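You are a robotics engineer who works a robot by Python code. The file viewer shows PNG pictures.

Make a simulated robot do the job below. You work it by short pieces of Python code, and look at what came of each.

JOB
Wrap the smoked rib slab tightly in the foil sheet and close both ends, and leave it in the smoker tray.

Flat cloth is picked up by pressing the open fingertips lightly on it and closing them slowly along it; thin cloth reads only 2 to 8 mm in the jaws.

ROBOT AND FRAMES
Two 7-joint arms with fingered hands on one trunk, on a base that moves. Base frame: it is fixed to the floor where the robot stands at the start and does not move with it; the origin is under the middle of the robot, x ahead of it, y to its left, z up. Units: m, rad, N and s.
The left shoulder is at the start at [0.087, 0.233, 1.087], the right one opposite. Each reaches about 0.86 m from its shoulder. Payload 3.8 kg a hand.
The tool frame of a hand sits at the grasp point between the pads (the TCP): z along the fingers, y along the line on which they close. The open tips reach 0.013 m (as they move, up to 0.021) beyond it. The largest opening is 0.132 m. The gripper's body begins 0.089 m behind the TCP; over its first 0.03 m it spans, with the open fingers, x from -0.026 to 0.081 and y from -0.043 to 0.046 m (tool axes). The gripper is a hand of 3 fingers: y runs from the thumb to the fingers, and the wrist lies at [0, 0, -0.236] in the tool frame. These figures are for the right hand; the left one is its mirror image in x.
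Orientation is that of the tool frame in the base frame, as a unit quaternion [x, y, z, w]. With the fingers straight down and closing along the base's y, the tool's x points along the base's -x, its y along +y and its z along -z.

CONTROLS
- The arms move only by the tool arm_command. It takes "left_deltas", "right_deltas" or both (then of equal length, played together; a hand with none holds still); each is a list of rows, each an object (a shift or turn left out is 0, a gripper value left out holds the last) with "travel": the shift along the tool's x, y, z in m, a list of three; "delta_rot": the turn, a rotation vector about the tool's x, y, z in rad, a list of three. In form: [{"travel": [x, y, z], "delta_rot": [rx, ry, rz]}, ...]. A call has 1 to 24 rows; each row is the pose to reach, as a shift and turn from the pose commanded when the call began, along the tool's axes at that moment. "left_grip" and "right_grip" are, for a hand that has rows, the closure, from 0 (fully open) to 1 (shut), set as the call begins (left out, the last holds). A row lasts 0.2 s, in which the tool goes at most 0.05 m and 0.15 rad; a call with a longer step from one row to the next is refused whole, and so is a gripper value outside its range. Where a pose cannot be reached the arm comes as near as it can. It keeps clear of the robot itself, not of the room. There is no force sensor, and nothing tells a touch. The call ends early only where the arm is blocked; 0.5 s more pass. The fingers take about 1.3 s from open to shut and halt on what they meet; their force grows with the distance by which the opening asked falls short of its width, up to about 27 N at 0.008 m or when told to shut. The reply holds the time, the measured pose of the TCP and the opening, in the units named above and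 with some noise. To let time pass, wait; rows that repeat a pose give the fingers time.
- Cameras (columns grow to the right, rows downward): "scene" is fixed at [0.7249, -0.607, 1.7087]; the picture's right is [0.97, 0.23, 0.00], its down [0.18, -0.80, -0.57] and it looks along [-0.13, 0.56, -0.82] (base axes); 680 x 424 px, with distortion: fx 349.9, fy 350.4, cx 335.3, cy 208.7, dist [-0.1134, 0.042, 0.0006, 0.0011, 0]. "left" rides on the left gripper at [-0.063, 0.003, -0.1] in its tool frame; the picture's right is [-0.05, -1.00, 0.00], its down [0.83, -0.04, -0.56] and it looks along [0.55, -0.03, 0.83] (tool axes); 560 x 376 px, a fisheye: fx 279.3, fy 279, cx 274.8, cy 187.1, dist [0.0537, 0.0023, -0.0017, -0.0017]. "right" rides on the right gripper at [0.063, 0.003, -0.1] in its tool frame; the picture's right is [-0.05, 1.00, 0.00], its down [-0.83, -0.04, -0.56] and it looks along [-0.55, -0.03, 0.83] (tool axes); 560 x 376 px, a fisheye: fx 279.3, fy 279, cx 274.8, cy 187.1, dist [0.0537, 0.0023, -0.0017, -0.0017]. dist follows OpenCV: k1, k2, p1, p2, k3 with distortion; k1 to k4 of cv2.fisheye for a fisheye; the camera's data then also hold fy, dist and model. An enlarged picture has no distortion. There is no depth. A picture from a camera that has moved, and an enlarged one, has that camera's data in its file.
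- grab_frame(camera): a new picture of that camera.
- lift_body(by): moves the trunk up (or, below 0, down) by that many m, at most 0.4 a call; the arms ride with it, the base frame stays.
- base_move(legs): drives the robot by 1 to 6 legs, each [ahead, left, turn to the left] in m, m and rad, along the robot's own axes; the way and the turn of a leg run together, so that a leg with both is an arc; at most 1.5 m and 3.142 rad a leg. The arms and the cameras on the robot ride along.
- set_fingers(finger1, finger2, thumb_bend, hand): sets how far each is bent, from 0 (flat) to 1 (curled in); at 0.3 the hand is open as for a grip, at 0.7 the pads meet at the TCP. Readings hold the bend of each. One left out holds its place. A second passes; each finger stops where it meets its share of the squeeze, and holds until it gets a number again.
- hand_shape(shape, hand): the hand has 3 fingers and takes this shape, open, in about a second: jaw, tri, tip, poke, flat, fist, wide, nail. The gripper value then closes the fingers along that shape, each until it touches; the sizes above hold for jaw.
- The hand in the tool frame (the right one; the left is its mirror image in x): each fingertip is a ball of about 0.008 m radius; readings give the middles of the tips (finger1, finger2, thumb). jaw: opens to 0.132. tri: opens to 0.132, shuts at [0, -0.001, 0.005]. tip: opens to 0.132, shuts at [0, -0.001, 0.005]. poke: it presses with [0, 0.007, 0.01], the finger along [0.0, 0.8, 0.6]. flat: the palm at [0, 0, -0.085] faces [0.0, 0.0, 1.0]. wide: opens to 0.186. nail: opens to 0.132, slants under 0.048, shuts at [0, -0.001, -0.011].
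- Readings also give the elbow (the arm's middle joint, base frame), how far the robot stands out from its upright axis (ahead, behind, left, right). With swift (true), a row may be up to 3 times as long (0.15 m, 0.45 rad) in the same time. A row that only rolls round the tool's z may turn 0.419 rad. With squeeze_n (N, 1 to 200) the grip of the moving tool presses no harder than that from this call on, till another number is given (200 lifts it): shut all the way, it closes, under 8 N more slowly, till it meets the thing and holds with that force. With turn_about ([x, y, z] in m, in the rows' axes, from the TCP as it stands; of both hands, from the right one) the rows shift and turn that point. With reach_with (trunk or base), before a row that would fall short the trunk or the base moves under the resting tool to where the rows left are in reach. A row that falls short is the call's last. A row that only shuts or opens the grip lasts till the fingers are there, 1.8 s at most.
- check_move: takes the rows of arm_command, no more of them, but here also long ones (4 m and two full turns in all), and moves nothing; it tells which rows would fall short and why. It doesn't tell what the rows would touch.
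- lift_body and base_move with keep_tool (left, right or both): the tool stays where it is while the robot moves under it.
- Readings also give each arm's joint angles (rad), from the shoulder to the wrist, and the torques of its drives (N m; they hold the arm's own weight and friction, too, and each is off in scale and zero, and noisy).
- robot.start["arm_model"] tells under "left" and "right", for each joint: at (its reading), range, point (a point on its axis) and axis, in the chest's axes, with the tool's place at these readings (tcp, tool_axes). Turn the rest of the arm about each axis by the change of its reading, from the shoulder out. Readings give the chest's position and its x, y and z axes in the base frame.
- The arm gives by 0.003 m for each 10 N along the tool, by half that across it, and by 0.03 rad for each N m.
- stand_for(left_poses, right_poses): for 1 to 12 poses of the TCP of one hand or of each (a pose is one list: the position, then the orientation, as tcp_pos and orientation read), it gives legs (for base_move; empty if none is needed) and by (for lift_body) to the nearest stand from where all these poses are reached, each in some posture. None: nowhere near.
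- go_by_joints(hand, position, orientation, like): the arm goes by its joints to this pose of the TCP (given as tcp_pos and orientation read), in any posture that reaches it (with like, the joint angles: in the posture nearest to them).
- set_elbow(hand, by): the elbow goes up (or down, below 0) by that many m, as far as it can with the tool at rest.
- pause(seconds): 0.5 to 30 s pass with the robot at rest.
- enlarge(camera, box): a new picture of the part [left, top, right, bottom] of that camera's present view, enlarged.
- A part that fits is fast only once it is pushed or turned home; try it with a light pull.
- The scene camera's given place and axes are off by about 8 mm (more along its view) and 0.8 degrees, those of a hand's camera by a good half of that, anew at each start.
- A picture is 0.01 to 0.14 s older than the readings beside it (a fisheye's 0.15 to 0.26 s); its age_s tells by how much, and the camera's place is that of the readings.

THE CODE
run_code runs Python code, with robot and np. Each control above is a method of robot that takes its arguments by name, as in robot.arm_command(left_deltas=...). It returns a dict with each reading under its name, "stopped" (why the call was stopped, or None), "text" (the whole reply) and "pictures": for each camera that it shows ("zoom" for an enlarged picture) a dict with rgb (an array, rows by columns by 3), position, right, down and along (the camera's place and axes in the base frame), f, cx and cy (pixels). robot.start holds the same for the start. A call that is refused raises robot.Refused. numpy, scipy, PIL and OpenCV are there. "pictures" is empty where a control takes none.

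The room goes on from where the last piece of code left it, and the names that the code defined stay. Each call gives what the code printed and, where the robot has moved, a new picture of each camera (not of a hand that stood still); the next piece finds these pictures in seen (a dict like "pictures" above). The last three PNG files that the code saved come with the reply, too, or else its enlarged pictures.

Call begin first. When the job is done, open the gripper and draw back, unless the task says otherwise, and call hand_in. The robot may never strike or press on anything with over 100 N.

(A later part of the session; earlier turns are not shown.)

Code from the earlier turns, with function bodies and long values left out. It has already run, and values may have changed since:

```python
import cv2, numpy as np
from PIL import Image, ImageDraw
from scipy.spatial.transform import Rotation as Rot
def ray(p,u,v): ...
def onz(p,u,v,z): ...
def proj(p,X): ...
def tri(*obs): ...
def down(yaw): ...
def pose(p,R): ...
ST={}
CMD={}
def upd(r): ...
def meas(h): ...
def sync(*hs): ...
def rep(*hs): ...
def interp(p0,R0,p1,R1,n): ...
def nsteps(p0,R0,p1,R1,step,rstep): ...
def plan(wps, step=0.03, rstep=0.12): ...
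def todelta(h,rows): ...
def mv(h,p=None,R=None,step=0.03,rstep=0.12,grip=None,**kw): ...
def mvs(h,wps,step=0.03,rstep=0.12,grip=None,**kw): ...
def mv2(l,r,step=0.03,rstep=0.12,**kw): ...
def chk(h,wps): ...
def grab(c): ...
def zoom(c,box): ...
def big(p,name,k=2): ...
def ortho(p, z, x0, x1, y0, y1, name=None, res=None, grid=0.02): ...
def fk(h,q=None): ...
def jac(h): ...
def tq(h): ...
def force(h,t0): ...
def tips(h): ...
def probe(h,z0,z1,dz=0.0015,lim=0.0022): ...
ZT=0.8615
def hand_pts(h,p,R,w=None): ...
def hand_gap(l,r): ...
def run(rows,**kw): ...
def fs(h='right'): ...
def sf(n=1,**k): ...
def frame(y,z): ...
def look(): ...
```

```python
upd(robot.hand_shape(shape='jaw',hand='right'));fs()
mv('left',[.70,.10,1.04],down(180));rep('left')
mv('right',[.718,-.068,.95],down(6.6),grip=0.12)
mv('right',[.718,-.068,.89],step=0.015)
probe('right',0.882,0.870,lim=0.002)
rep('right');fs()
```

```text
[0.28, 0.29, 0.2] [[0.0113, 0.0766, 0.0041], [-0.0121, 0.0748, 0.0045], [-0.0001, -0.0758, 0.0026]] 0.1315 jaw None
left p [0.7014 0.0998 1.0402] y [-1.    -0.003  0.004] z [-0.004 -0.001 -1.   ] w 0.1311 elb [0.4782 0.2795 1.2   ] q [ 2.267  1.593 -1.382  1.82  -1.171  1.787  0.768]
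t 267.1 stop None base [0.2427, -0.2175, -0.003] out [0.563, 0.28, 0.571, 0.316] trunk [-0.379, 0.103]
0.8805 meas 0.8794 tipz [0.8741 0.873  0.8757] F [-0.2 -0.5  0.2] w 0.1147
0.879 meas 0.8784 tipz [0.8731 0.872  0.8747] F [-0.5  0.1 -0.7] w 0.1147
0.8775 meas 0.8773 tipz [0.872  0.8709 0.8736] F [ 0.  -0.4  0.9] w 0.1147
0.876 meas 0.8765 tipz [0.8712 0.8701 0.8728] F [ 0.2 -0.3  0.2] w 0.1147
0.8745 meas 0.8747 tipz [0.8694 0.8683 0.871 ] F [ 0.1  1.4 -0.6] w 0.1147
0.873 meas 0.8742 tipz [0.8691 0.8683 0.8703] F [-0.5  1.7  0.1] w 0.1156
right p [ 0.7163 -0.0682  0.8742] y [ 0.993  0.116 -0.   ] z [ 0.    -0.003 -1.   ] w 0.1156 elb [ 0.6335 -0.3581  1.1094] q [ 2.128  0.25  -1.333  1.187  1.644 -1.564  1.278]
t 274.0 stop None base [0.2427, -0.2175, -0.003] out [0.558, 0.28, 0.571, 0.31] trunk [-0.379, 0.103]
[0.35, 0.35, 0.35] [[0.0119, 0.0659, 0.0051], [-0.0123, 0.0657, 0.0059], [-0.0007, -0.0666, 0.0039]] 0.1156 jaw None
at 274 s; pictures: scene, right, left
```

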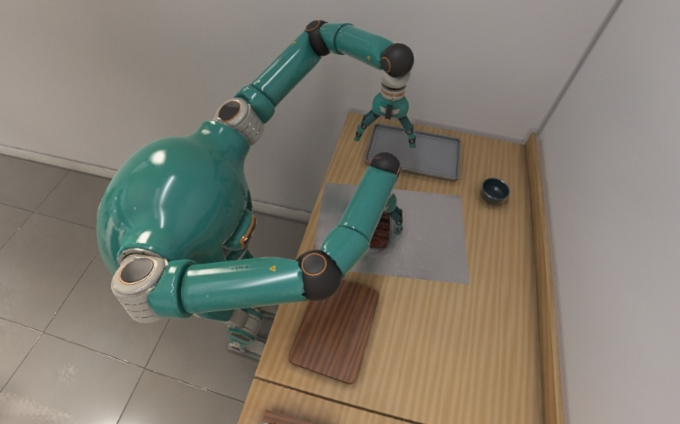

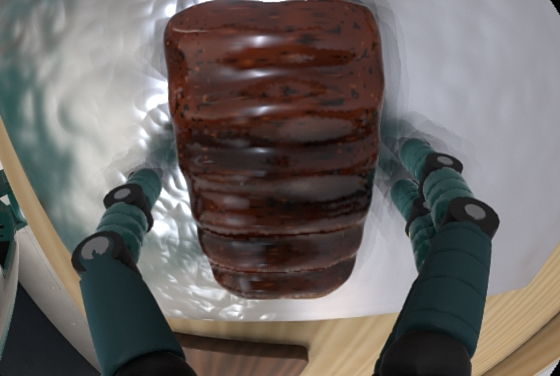

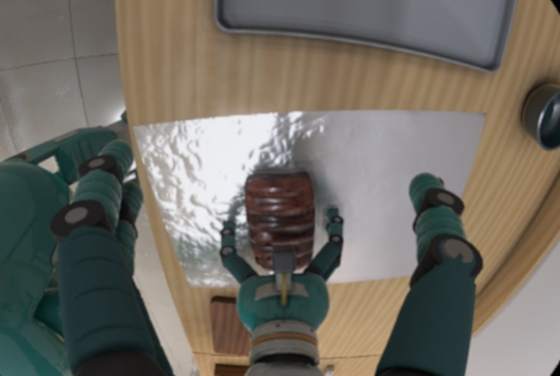

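```python
t0=tq('right')
mv('right',[.718,-.068,.871]);print(force('right',t0),meas('right')[0])
mv('right',[.69,-.068,.871],down(3.3),step=0.005);print(force('right',t0),meas('right')[0]);fs()
pl=grab('left')
ortho(pl,ZT+.001,.46,1.0,-.28,.14,'o3.png')
```

```text
[-0.0062 -1.2702  5.1936] [ 0.7163 -0.0682  0.8738]
[ 2.3986 -2.0272  8.7613] [ 0.6913 -0.0676  0.8727]
[0.34, 0.35, 0.35] [[0.0114, 0.067, 0.0046], [-0.0118, 0.0657, 0.0052], [-0.0007, -0.0666, 0.0039]] 0.1153 jaw None
at 276 s; pictures: scene, right, o3.png
```

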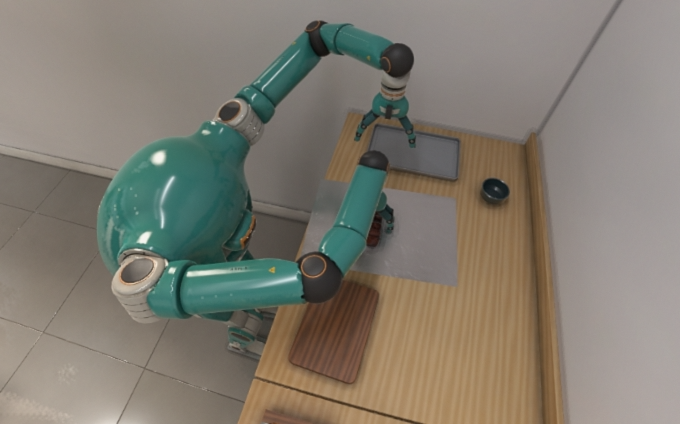

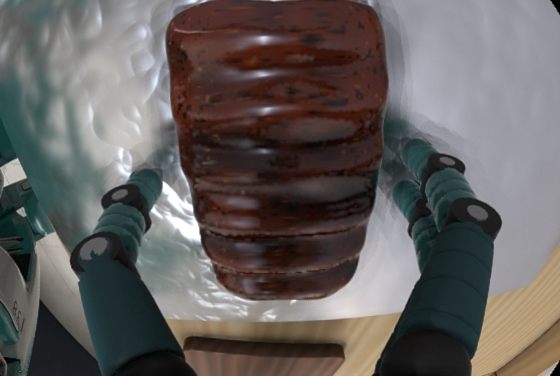

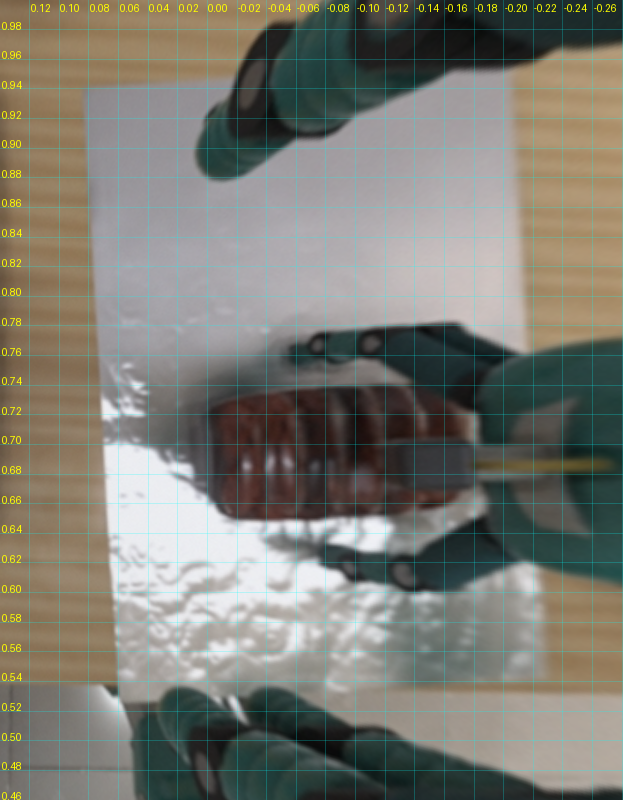

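```python
mv('right',[.657,-.068,.871],down(0),step=0.005)
mv('right',[.657,-.068,.90],step=0.01)
mv('right',[.66,-.20,1.0]);
mv('right',[.62,-.22,1.02],down(90))
mv('right',[.62,-.20,1.0],down(179));rep()
mv('left',[.62,.07,1.0]);rep('left')
pl=grab('left');pr=grab('right')
ortho(pl,ZT+.001,.46,1.0,-.28,.14,'o3.png')
ortho(pr,ZT+.001,.46,1.0,-.28,.14,'o2.png')
```

```text
left p [0.7012 0.1004 1.0401] y [-1.    -0.003  0.003] z [-0.003 -0.003 -1.   ] w 0.1311 elb [0.4736 0.2823 1.2061] q [ 2.278  1.593 -1.41   1.822 -1.171  1.773  0.764]
right p [ 0.6211 -0.1992  1.0007] y [-1.     0.014  0.003] z [-0.003 -0.006 -1.   ] w 0.1155 elb [ 0.6372 -0.4884  1.1712] q [ 2.175  0.691 -1.084  1.88   1.873 -1.772 -1.4  ]
t 287.3 stop None base [0.2427, -0.2175, -0.003] out [0.547, 0.28, 0.571, 0.333] trunk [-0.379, 0.103]
left p [0.6207 0.0682 1.0003] y [-1.    -0.    -0.001] z [ 0.001 -0.001 -1.   ] w 0.1311 elb [0.4347 0.3005 1.1976] q [ 2.238  1.728 -1.372  2.208 -1.126  1.662  0.993]
t 288.5 stop None base [0.2427, -0.2175, -0.003] out [0.467, 0.28, 0.591, 0.333] trunk [-0.379, 0.103]
at 289 s; pictures: scene, right, left, o3.png, o2.png
```

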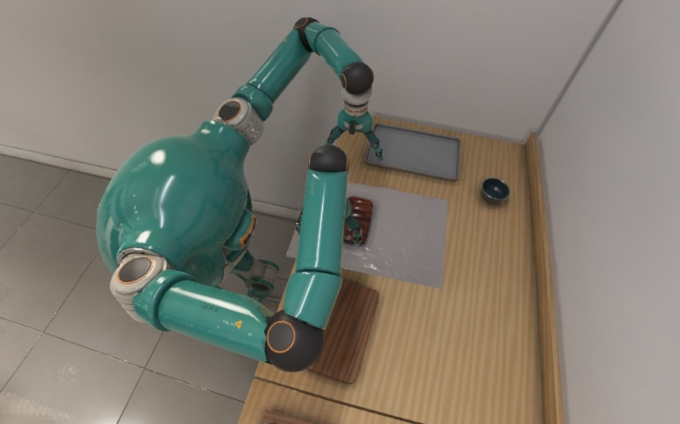

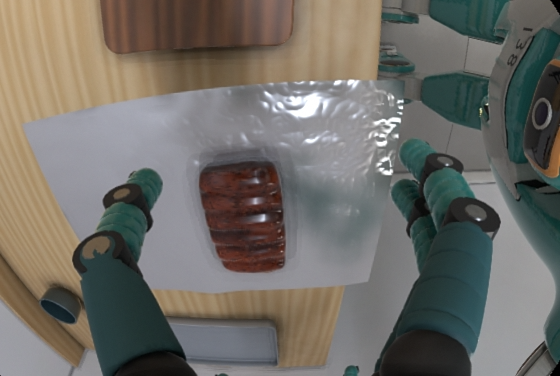

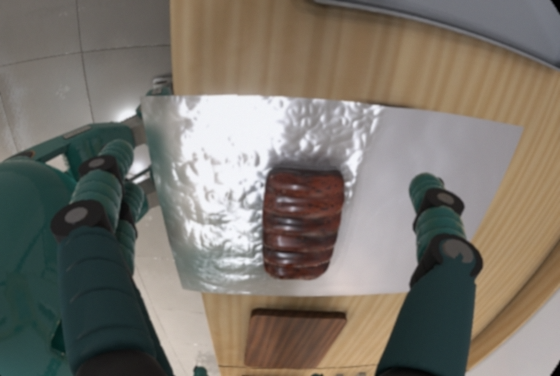

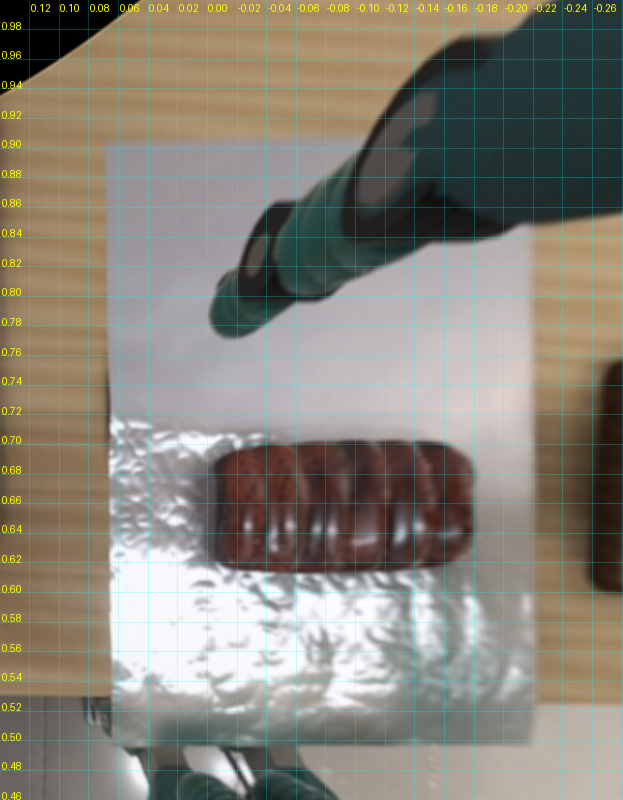

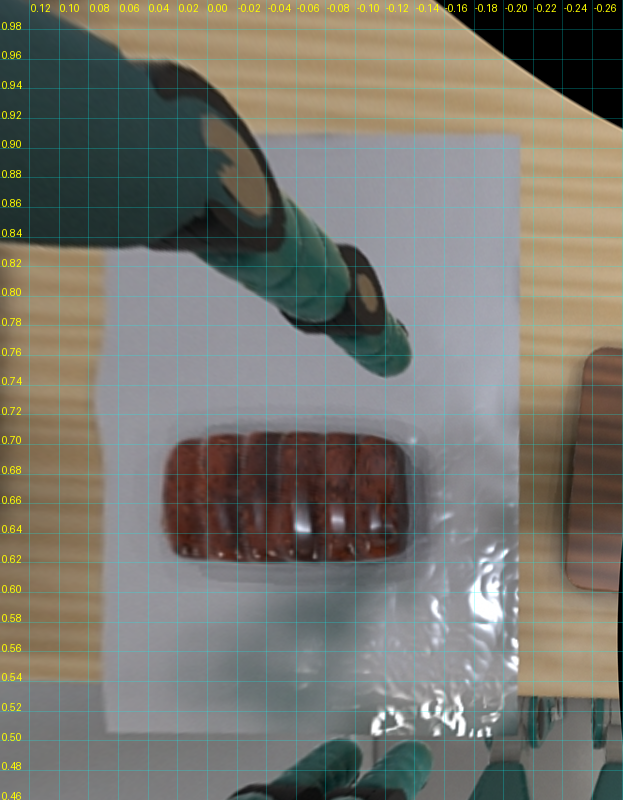

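```python
mv('right',[.66,-.09,.95],down(180),grip=0.8)
probe('right',0.915,0.895,dz=0.002)
mv('right',[.66,-.09,.95])
mv('right',[.62,-.17,1.0],grip=0.5)
def tilt(a,yaw=180):
    # fingers leaning ahead (+x) by a degrees
    return Rot.from_rotvec([0,-np.radians(a),0])*down(yaw)
print(tilt(60).as_matrix())
YC=-0.072
Ls=[pose([.49,YC+.065,.865],tilt(55)),pose([.62,YC+.065,.97],tilt(30)),pose([.70,YC+.065,.905],tilt(0))]
Rs=[pose([.49,YC-.065,.865],tilt(55)),pose([.62,YC-.065,.97],tilt(30)),pose([.70,YC-.065,.905],tilt(0))]
print(robot.stand_for(left_poses=Ls,right_poses=Rs)['text'])
```

```text
0.913 meas 0.9131 tipz [0.9085 0.9084 0.9089] F [ 0.2  0.4 -0.7] w 0.0258
0.911 meas 0.91 tipz [0.9054 0.9053 0.9058] F [-0.6  1.4 -0.8] w 0.0258
0.909 meas 0.9089 tipz [0.9043 0.9042 0.9047] F [-0.   2.  -1.4] w 0.0258
0.907 meas 0.906 tipz [0.9014 0.9013 0.9018] F [-0.2  1.7 -1. ] w 0.0258
0.905 meas 0.9041 tipz [0.8995 0.8994 0.8999] F [ 0.3 -0.1 -0.7] w 0.0258
0.903 meas 0.9035 tipz [0.8988 0.8987 0.8992] F [ 1.  -0.2  3.1] w 0.0258
0.901 meas 0.9033 tipz [0.8986 0.8984 0.8997] F [ 2.  -1.4  5. ] w 0.0262
0.899 meas 0.9021 tipz [0.8973 0.8972 0.8978] F [2.4 0.2 9.6] w 0.0272
 err right [-0.0001 -0.0018  0.0051] 0.015
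0.897 meas 0.9021 tipz [0.8973 0.8971 0.8978] F [ 2.1 -0.4 13.8] w 0.0271
[[-0.    -0.5    0.866]
 [-1.     0.    -0.   ]
 [-0.    -0.866 -0.5  ]]
legs: [[0.0, -0.225, 0.0], [0.0, 0.0, 0.524]]
by: 0.0
at 298 s; pictures: scene, right
```

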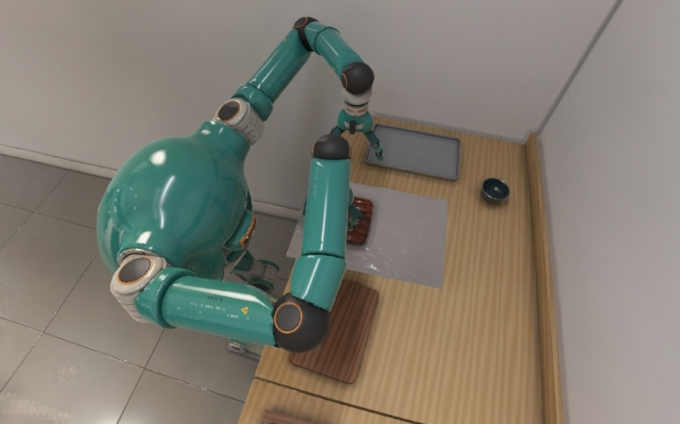

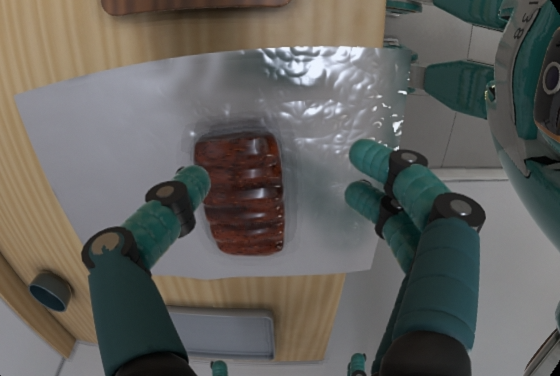

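```python
mv2(([.68,-.02,1.0],down(180)),([.68,-.17,1.0],down(180)),left_grip=0.65,right_grip=0.65);rep()
upd(robot.base_move(legs=[[-0.14,0.035,0]]));sync();rep()
def both(x,z,a,d=0.065,yc=None):
    yc=YC if yc is None else yc
    return {'left':(np.array([x,yc+d,z]),tilt(a)),'right':(np.array([x,yc-d,z]),tilt(a))}
def chk2(wps):
    r=robot.check_move(left_deltas=todelta('left',[w['left'] for w in wps]),right_deltas=todelta('right',[w['right'] for w in wps]));print(r['text'])
chk2([both(.52,.96,30),both(.475,.90,55),both(.475,.865,55),both(.513,.862,55),both(.55,.93,45),both(.62,.965,30),both(.68,.935,15),both(.70,.905,10)])
```

```text
left p [ 0.6806 -0.0204  1.001 ] y [-1.    -0.001  0.003] z [-0.003 -0.003 -1.   ] w 0.0763 elb [0.5305 0.2364 1.2089] q [ 2.269  1.368 -1.4    1.993 -1.161  1.632  1.133]
right p [ 0.6796 -0.1694  1.0002] y [-1.     0.     0.003] z [-0.003 -0.003 -1.   ] w 0.0448 elb [ 0.637  -0.4584  1.1779] q [ 2.224  0.606 -1.173  1.6    1.829 -1.749 -1.613]
t 299.5 stop None base [0.2427, -0.2175, -0.003] out [0.518, 0.28, 0.521, 0.313] trunk [-0.379, 0.103]
left p [0.5383 0.0158 1.0014] y [-1.    -0.001 -0.001] z [ 0.001 -0.004 -1.   ] w 0.0452 elb [0.3899 0.2719 1.2082] q [ 2.267  1.37  -1.4    1.995 -1.161  1.63   1.133]
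right p [ 0.5371 -0.134   0.9993] y [-1.    -0.003  0.001] z [-0.001 -0.001 -1.   ] w 0.045 elb [ 0.4988 -0.4215  1.1769] q [ 2.224  0.607 -1.173  1.602  1.827 -1.749 -1.613]
t 301.3 stop None base [0.0989, -0.1836, 0.004] out [0.511, 0.28, 0.522, 0.314] trunk [-0.381, 0.101]
left hand would fall short: row 1, 2, 3, 4, 5 (row 1: joint 4 at its end (1 is at the shoulder); short by 0.004 m and 0.035 rad; another posture of the arm reaches the last pose; with reach_with the robot looks for a place from which the rows are in reach)
right hand would fall short: row 2, 3 (row 2: the arm would meet the robot's body; short by 0.004 m and 0.017 rad; another posture of the arm reaches the last pose; with reach_with the robot looks for a place from which the rows are in reach)
left fingertips at the last pose, as now bent (base frame): [[0.671, 0.006, 0.894], [0.671, -0.018, 0.894], [0.733, -0.006, 0.906]]
right fingertips at the last pose, as now bent (base frame): [[0.671, -0.149, 0.894], [0.671, -0.125, 0.894], [0.733, -0.137, 0.907]]
at 301 s; pictures: scene, right, left
```

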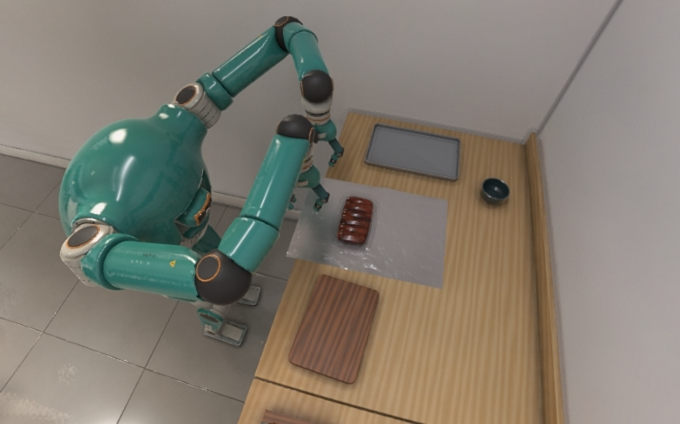

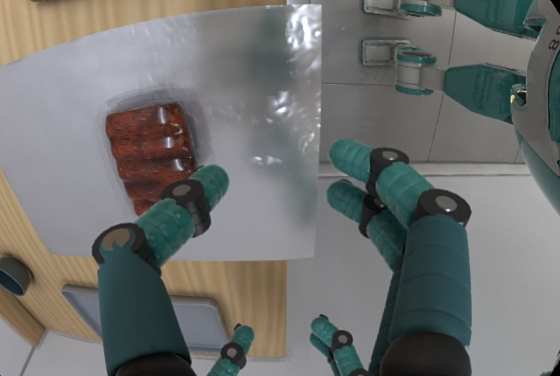

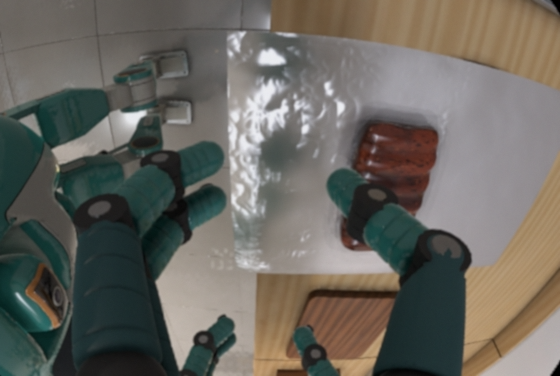

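```python
upd(robot.base_move(legs=[[-0.08,0.0,0]]));sync();rep()
for a in (55,45):
    chk2([both(.48,.96,30),both(.475,.90,a),both(.48,.865,a),both(.513,.862,a),both(.55,.93,40),both(.62,.965,30),both(.68,.935,25),both(.70,.905,25)])
```

```text
left p [0.4604 0.0161 1.0021] y [-1.    -0.001  0.001] z [-0.001 -0.004 -1.   ] w 0.0452 elb [0.3108 0.2739 1.2084] q [ 2.267  1.37  -1.4    1.995 -1.161  1.63   1.133]
right p [ 0.4582 -0.1341  0.9988] y [-1.    -0.003  0.001] z [-0.001 -0.001 -1.   ] w 0.045 elb [ 0.4188 -0.4232  1.1803] q [ 2.224  0.607 -1.173  1.602  1.827 -1.749 -1.613]
t 302.7 stop None base [0.0183, -0.1828, 0.004] out [0.511, 0.28, 0.522, 0.314] trunk [-0.381, 0.101]
left hand would fall short: row 2, 3, 4 (row 2: joint 4 at its end (1 is at the shoulder); short by 0.047 m and 0.349 rad; another posture of the arm reaches the last pose; with reach_with the robot looks for a place from which the rows are in reach)
left fingertips at the last pose, as now bent (base frame): [[0.674, 0.005, 0.887], [0.674, -0.019, 0.887], [0.731, -0.007, 0.914]]
right fingertips at the last pose, as now bent (base frame): [[0.675, -0.149, 0.887], [0.675, -0.125, 0.887], [0.731, -0.137, 0.916]]
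left hand would fall short: row 2, 3 (row 2: joint 4 at its end (1 is at the shoulder); short by 0.041 m and 0.192 rad; another posture of the arm reaches the last pose; with reach_with the robot looks for a place from which the rows are in reach)
left fingertips at the last pose, as now bent (base frame): [[0.674, 0.005, 0.887], [0.674, -0.019, 0.887], [0.731, -0.007, 0.914]]
right fingertips at the last pose, as now bent (base frame): [[0.675, -0.149, 0.887], [0.675, -0.125, 0.887], [0.731, -0.137, 0.916]]
at 303 s; pictures: scene, right, left
```

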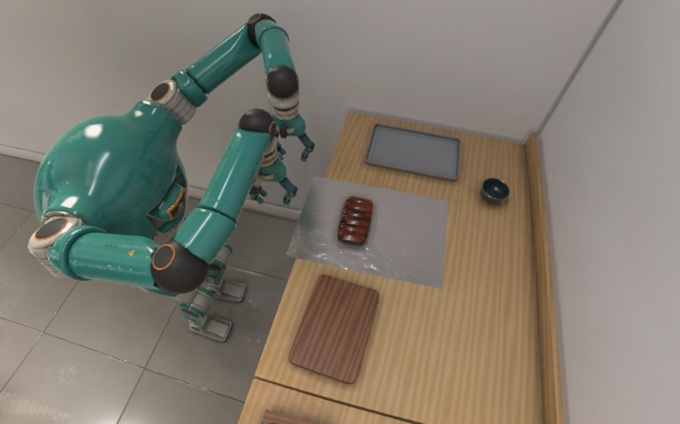

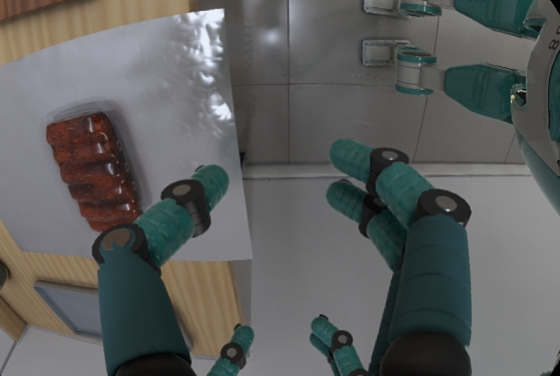

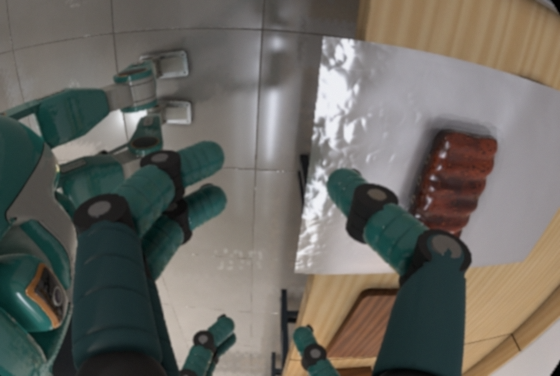

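```python
upd(robot.lift_body(by=0.07,keep_tool='both'));sync();rep();print(ST['chest position'],ST['chest axes'])
for a in (55,45):
    chk2([both(.48,.96,30),both(.475,.89,a),both(.48,.865,a),both(.513,.862,a),both(.55,.93,40),both(.62,.965,30),both(.68,.935,25),both(.70,.905,25)])
```

```text
left p [0.46   0.0149 1.0002] y [-1.    -0.003  0.003] z [-0.003 -0.003 -1.   ] w 0.0452 elb [0.2941 0.2621 1.2706] q [ 1.995  1.258 -1.555  1.951 -1.279  1.422  1.075]
right p [ 0.4586 -0.1339  0.9975] y [-1.    -0.003  0.004] z [-0.004 -0.004 -1.   ] w 0.045 elb [ 0.3902 -0.4241  1.2254] q [ 1.953  0.538 -1.299  1.559  1.74  -1.588 -1.7  ]
t 304.5 stop None base [0.0179, -0.1828, 0.004] out [0.512, 0.28, 0.517, 0.317] trunk [-0.451, 0.031]
[0.0268, -0.1834, 1.1558] [[0.9655, 0.0033, -0.2605], [-0.0035, 1.0, 0.0], [0.2605, 0.0009, 0.9655]]
left hand would fall short: row 2, 3, 4 (row 2: joint 4, 5 at its end (1 is at the shoulder); short by 0.011 m and 0.07 rad; another posture of the arm reaches the last pose; with reach_with the robot looks for a place from which the rows are in reach)
left fingertips at the last pose, as now bent (base frame): [[0.675, 0.006, 0.889], [0.675, -0.018, 0.889], [0.731, -0.006, 0.917]]
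right fingertips at the last pose, as now bent (base frame): [[0.675, -0.149, 0.889], [0.675, -0.125, 0.889], [0.731, -0.137, 0.918]]
every row is in reach
left fingertips at the last pose, as now bent (base frame): [[0.675, 0.006, 0.889], [0.675, -0.018, 0.889], [0.731, -0.006, 0.917]]
right fingertips at the last pose, as now bent (base frame): [[0.675, -0.149, 0.889], [0.675, -0.125, 0.889], [0.731, -0.137, 0.918]]
at 305 s; pictures: scene
```

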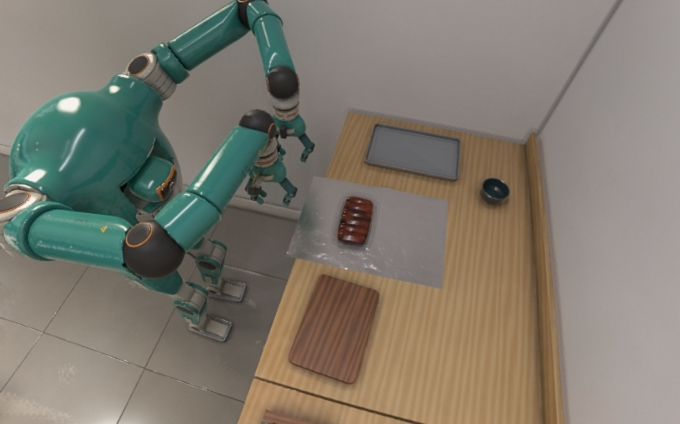

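```python
def go(wps,step=0.02,rstep=0.1,grip=None,**kw):
    if grip is not None: kw['left_grip']=grip;kw['right_grip']=grip
    return run(plan(wps,step,rstep),**kw)
go([both(.47,.96,30),both(.475,.89,45),both(.478,.868,45)]);rep()
a=grab('left');b=grab('right')
def mark(p,pts,k=2,col=(255,0,0)):
    im=Image.fromarray(p['rgb']).resize((p['rgb'].shape[1]*k,p['rgb'].shape[0]*k),Image.LANCZOS);d=ImageDraw.Draw(im)
    for u,v in (proj(p,pts)+.5)*k: d.ellipse([u-2,v-2,u+2,v+2],fill=col)
    return im
edge=[[.501,y,ZT] for y in np.arange(-.215,.07,.02)]+[[.531,y,ZT] for y in np.arange(-.3,.2,.02)]
mark(a,np.vstack([edge,tips('left'),tips('right')])).save('a.png');mark(b,np.vstack([edge,tips('left'),tips('right')])).save('b.png')
```

```text
left p [ 0.4775 -0.0098  0.8688] y [-0.707 -0.003 -0.708] z [ 0.708  0.004 -0.707] w 0.0452 elb [0.3192 0.2616 1.1652] q [ 1.602  1.119 -1.768  2.403 -2.773  1.377  1.96 ]
right p [ 0.4781 -0.1365  0.8682] y [-0.707  0.003 -0.707] z [ 0.707  0.    -0.707] w 0.045 elb [ 0.394  -0.3937  1.1676] q [ 1.848  0.391 -1.745  1.974  0.707 -1.539 -0.967]
t 307.9 stop None base [0.0179, -0.1828, 0.004] out [0.497, 0.28, 0.518, 0.303] trunk [-0.451, 0.031]
at 308 s; pictures: scene, right, left, a.png, b.png
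```

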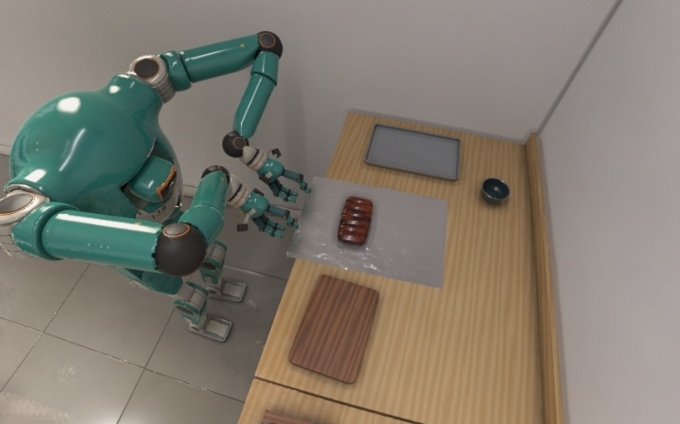

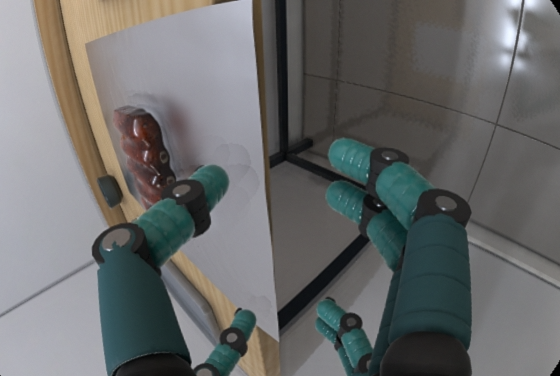

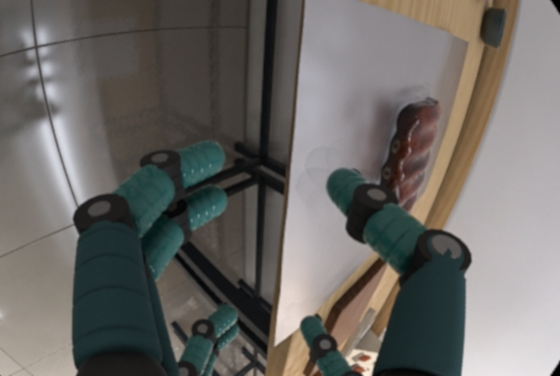

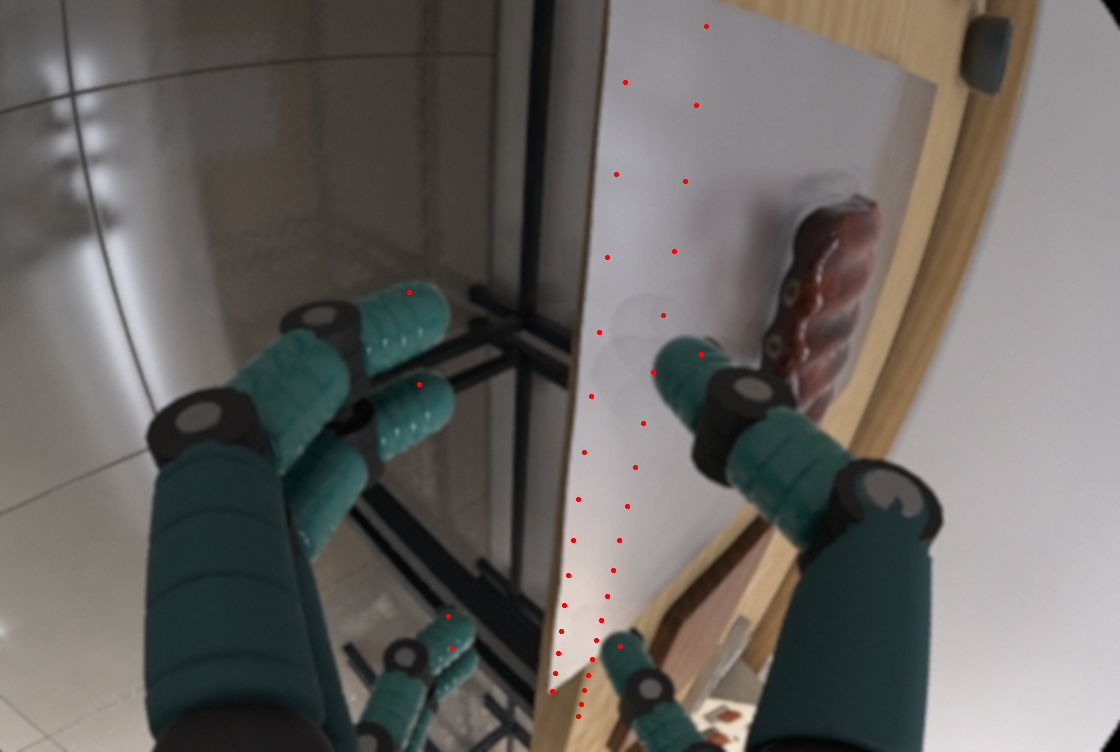

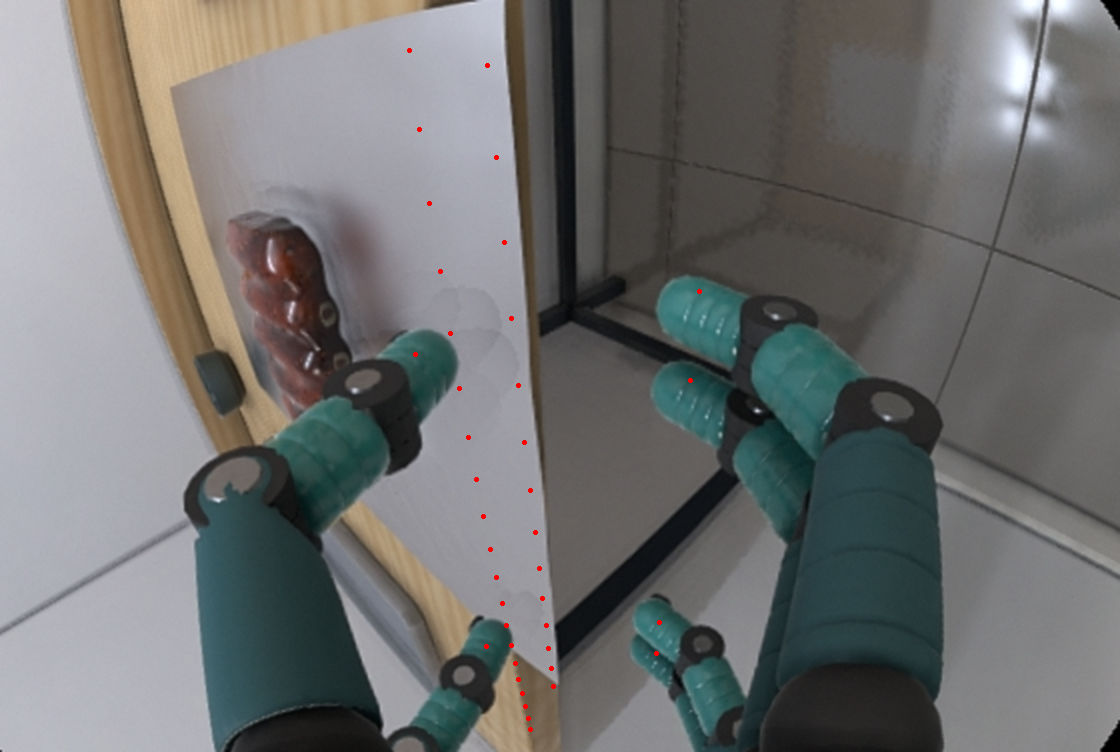

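```python
go([both(.49,.864,45),both(.529,.864,45)],step=0.01)
a=grab('left');b=grab('right')
go([both(.521,.867,45)],step=0.003,grip=0.83,squeeze_n=6)
go([both(.513,.867,45)],step=0.003,grip=0.92)
go([both(.513,.867,45)],grip=1.0);go([both(.513,.867,45)])
fs('left');fs('right');rep()
Image.fromarray(np.hstack([a['rgb'],b['rgb']])).save('a.png')
```

```text
[0.71, 0.71, 0.7] [[-0.0123, 0.0047, 0.0063], [0.0122, 0.0057, 0.0062], [0.0, -0.0062, 0.0047]] 0.0001 jaw None
[0.71, 0.71, 0.7] [[0.0122, 0.0038, 0.0052], [-0.0126, 0.0038, 0.0076], [0.0007, -0.0056, 0.0052]] 0.0 jaw None
left p [ 0.515  -0.0051  0.8682] y [-0.706 -0.003 -0.708] z [ 0.708  0.001 -0.706] w 0.0001 elb [0.3229 0.257  1.1751] q [ 1.634  1.115 -1.765  2.286 -2.724  1.265  1.909]
right p [ 0.5137 -0.136   0.8698] y [-0.707  0.002 -0.708] z [ 0.708  0.002 -0.707] w 0.0 elb [ 0.3963 -0.4018  1.1702] q [ 1.843  0.414 -1.744  1.876  0.705 -1.449 -1.047]
t 313.3 stop None base [0.018, -0.1828, 0.004] out [0.515, 0.28, 0.514, 0.307] trunk [-0.451, 0.031]
at 313 s; pictures: scene, right, left, a.png
```

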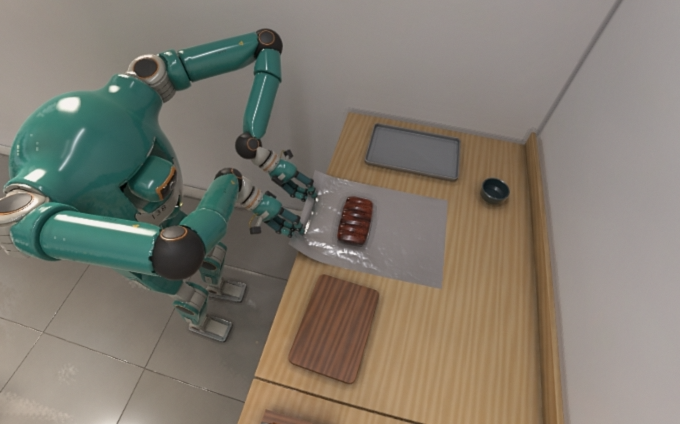

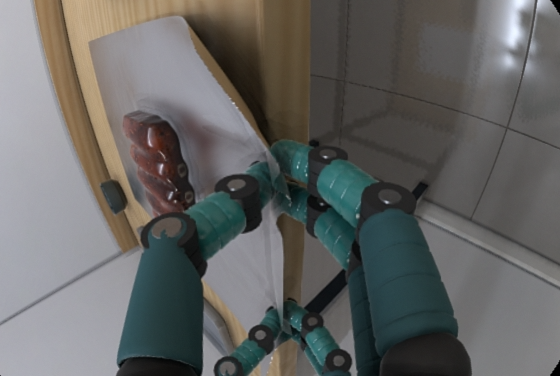

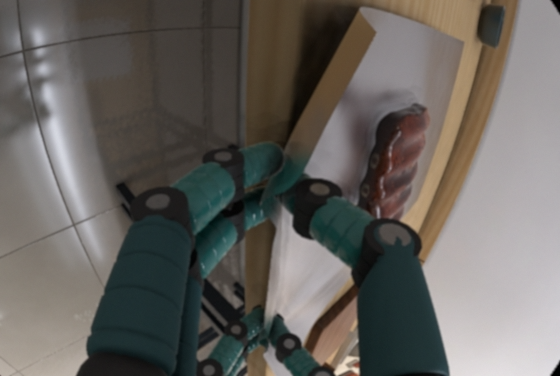

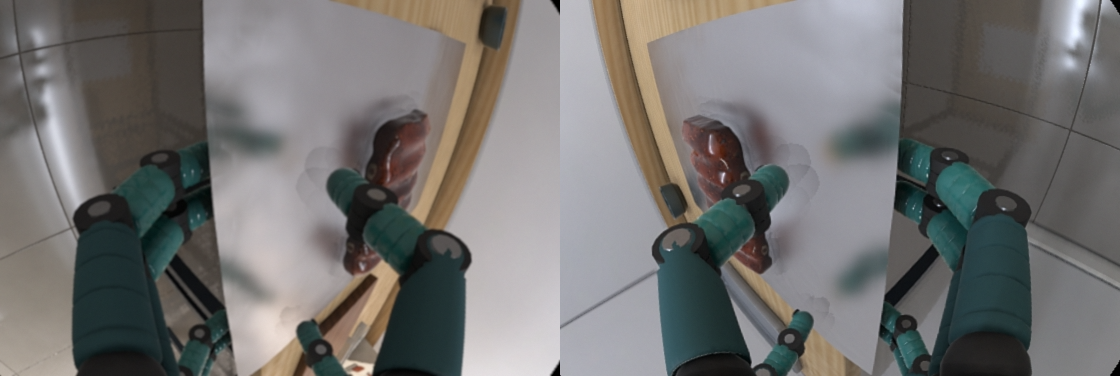

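```python
def attip(x,z,a,**k):
    return both(x-0.005*np.sin(np.radians(a)),z+0.005*np.cos(np.radians(a)),a,**k)
W=[]
for th,a in ((10,45),(20,45),(35,45),(50,40),(65,32),(80,22),(90,15)):
    t=np.radians(th);W.append(attip(.621-.102*np.cos(t),ZT+.102*np.sin(t),a))
go(W[:4],step=0.008)
a=grab('left');b=grab('right');c=zoom('scene',[270,150,450,300])
go(W[4:],step=0.008);rep()
Image.fromarray(np.hstack([a['rgb'],b['rgb']])).save('a.png')
big(c,'b.png',1);big(zoom('scene',[270,150,450,300]),'c.png',1)
```

```text
left p [ 0.6213 -0.0071  0.9715] y [-0.966  0.003 -0.259] z [ 0.259 -0.002 -0.966] w 0.0001 elb [0.3479 0.2003 1.2484] q [ 1.946  0.998 -1.623  1.511 -1.508  1.213  0.929]
right p [ 0.619  -0.1357  0.9711] y [-0.966  0.001 -0.258] z [ 0.258  0.006 -0.966] w 0.0 elb [ 0.3919 -0.3859  1.21  ] q [ 1.962  0.414 -1.438  1.094  1.529 -1.386 -2.032]
t 319.7 stop None base [0.018, -0.1828, 0.004] out [0.643, 0.28, 0.459, 0.302] trunk [-0.451, 0.031]
at 320 s; pictures: scene, right, left, a.png, b.png, c.png
```

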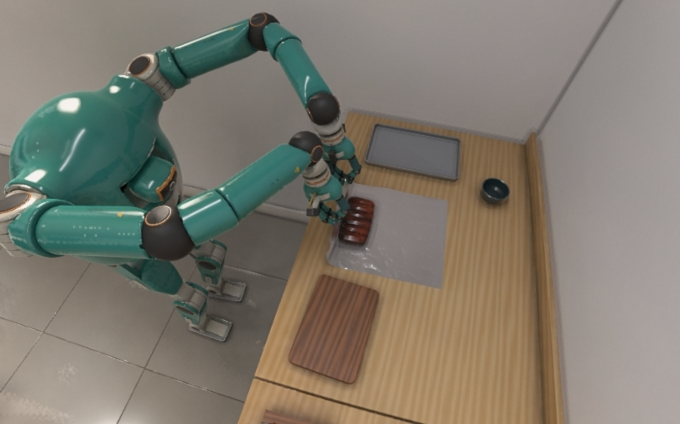

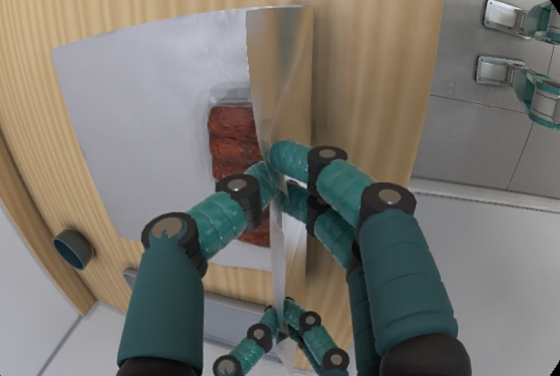

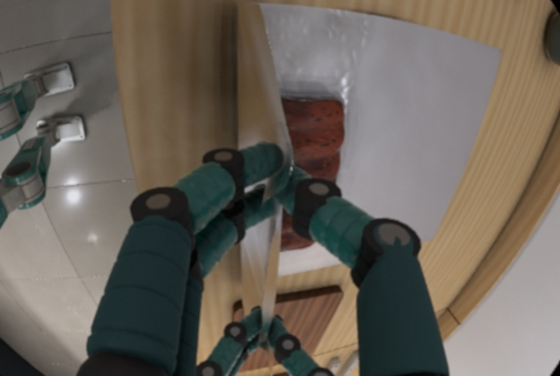

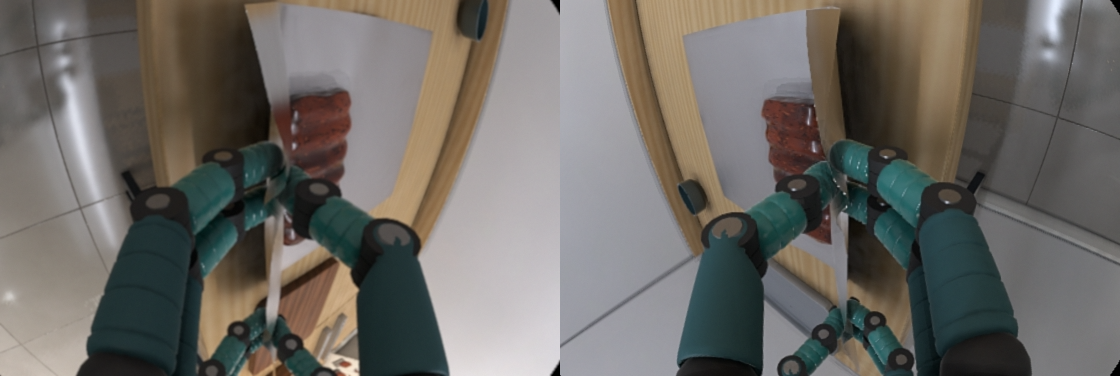

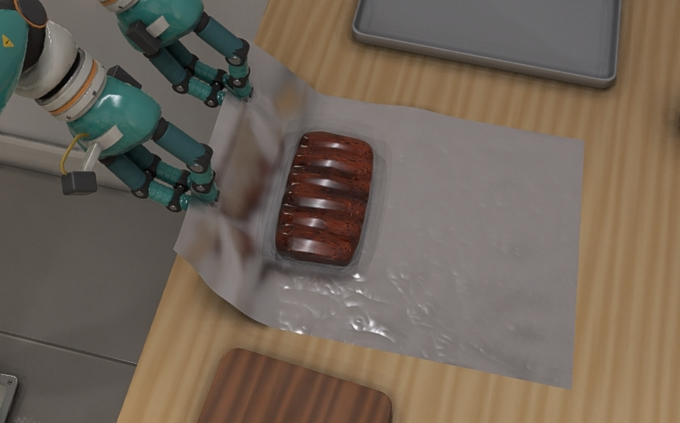

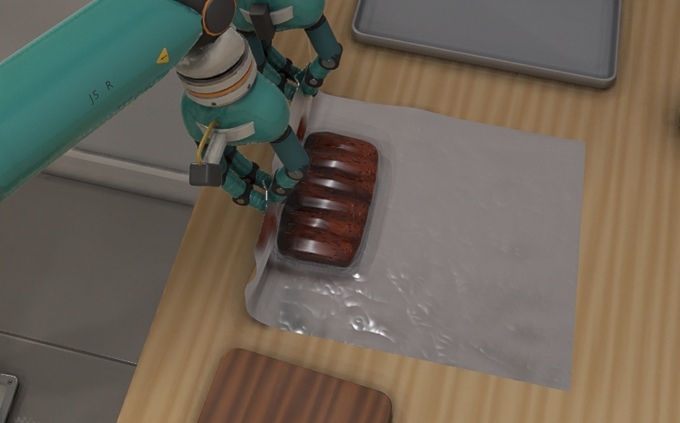

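```python
go([attip(.625,ZT+.096,10)],step=0.005)
keep=dict(CMD)
upd(robot.base_move(legs=[[0.19,0.0,0]],keep_tool='both'));sync();rep()
upd(robot.lift_body(by=-0.06,keep_tool='both'));sync();rep()
W=[]
for th,a in ((100,0),(115,-10),(130,-20),(145,-28),(160,-33),(172,-35)):
    t=np.radians(th);W.append(attip(.626-.073*np.cos(t),.889+.073*np.sin(t),a))
chk2(W)
```

```text
err right [-0.0008  0.001   0.0047] 0.006
left p [ 0.6184 -0.0044  0.9651] y [-0.984 -0.    -0.18 ] z [ 0.18  -0.003 -0.984] w 0.0001 elb [0.4742 0.2646 1.2732] q [ 2.005  1.267 -1.637  2.224 -1.548  1.251  1.368]
right p [ 0.6186 -0.1332  0.9669] y [-0.983 -0.001 -0.182] z [ 0.182  0.004 -0.983] w 0.0 elb [ 0.5767 -0.4299  1.2344] q [ 1.986  0.576 -1.419  1.833  1.569 -1.443 -1.452]
t 325.2 stop None base [0.2054, -0.1799, 0.005] out [0.46, 0.28, 0.52, 0.32] trunk [-0.45, 0.031]
left p [ 0.6194 -0.0048  0.9645] y [-0.983 -0.    -0.183] z [ 0.183 -0.003 -0.983] w 0.0001 elb [0.4851 0.2773 1.22  ] q [ 2.253  1.384 -1.491  2.286 -1.388  1.415  1.374]
right p [ 0.6187 -0.1332  0.9673] y [-0.983 -0.001 -0.182] z [ 0.182  0.004 -0.983] w 0.0 elb [ 0.599  -0.4333  1.1951] q [ 2.211  0.644 -1.29   1.888  1.67  -1.592 -1.4  ]
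t 327.1 stop None base [0.2055, -0.1799, 0.005] out [0.46, 0.28, 0.528, 0.319] trunk [-0.39, 0.091]
every row is in reach
left fingertips at the last pose, as now bent (base frame): [[0.693, 0.005, 0.9], [0.692, -0.019, 0.901], [0.702, -0.007, 0.895]]
right fingertips at the last pose, as now bent (base frame): [[0.694, -0.149, 0.899], [0.693, -0.125, 0.899], [0.702, -0.137, 0.895]]
at 327 s; pictures: scene, right, left
```

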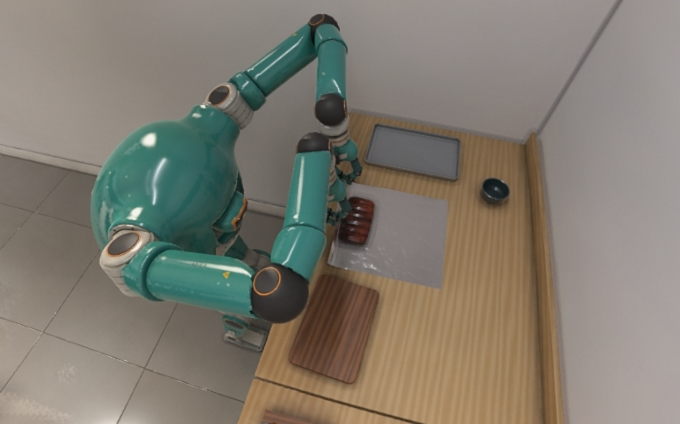

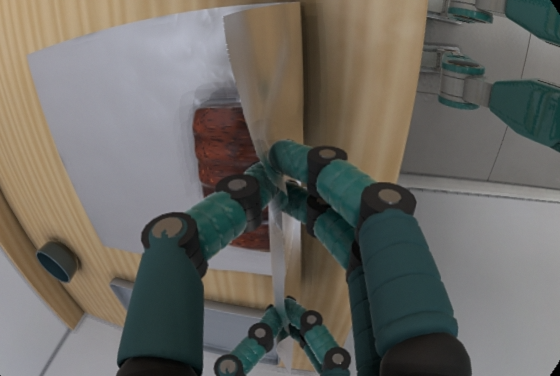

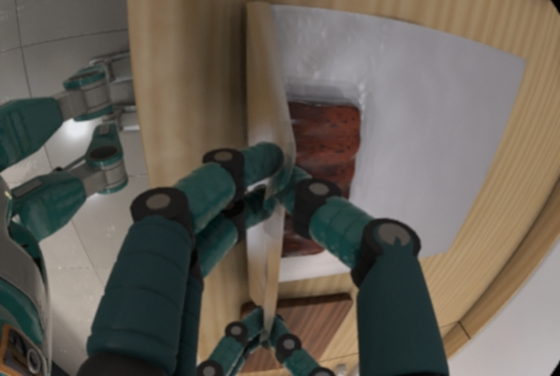

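```python
go(W[:4],step=0.008);rep()
big(zoom('scene',[290,160,440,290]),'c.png',1)
big(grab('left'),'a.png');big(grab('right'),'b.png')
```

```text
left p [ 0.6879 -0.0068  0.9346] y [-0.88   0.002  0.475] z [-0.475 -0.002 -0.88 ] w 0.0001 elb [0.5733 0.1866 1.1683] q [ 2.073  0.972 -1.541  1.351 -0.972  1.812  0.826]
right p [ 0.6869 -0.137   0.9342] y [-0.882 -0.005  0.472] z [-0.472  0.002 -0.882] w 0.0 elb [ 0.6062 -0.3693  1.1204] q [ 2.047  0.387 -1.246  0.913  2.004 -1.908 -2.082]
t 330.0 stop None base [0.2055, -0.1799, 0.005] out [0.661, 0.28, 0.44, 0.303] trunk [-0.39, 0.091]
at 330 s; pictures: scene, right, left, c.png, a.png, b.png
```

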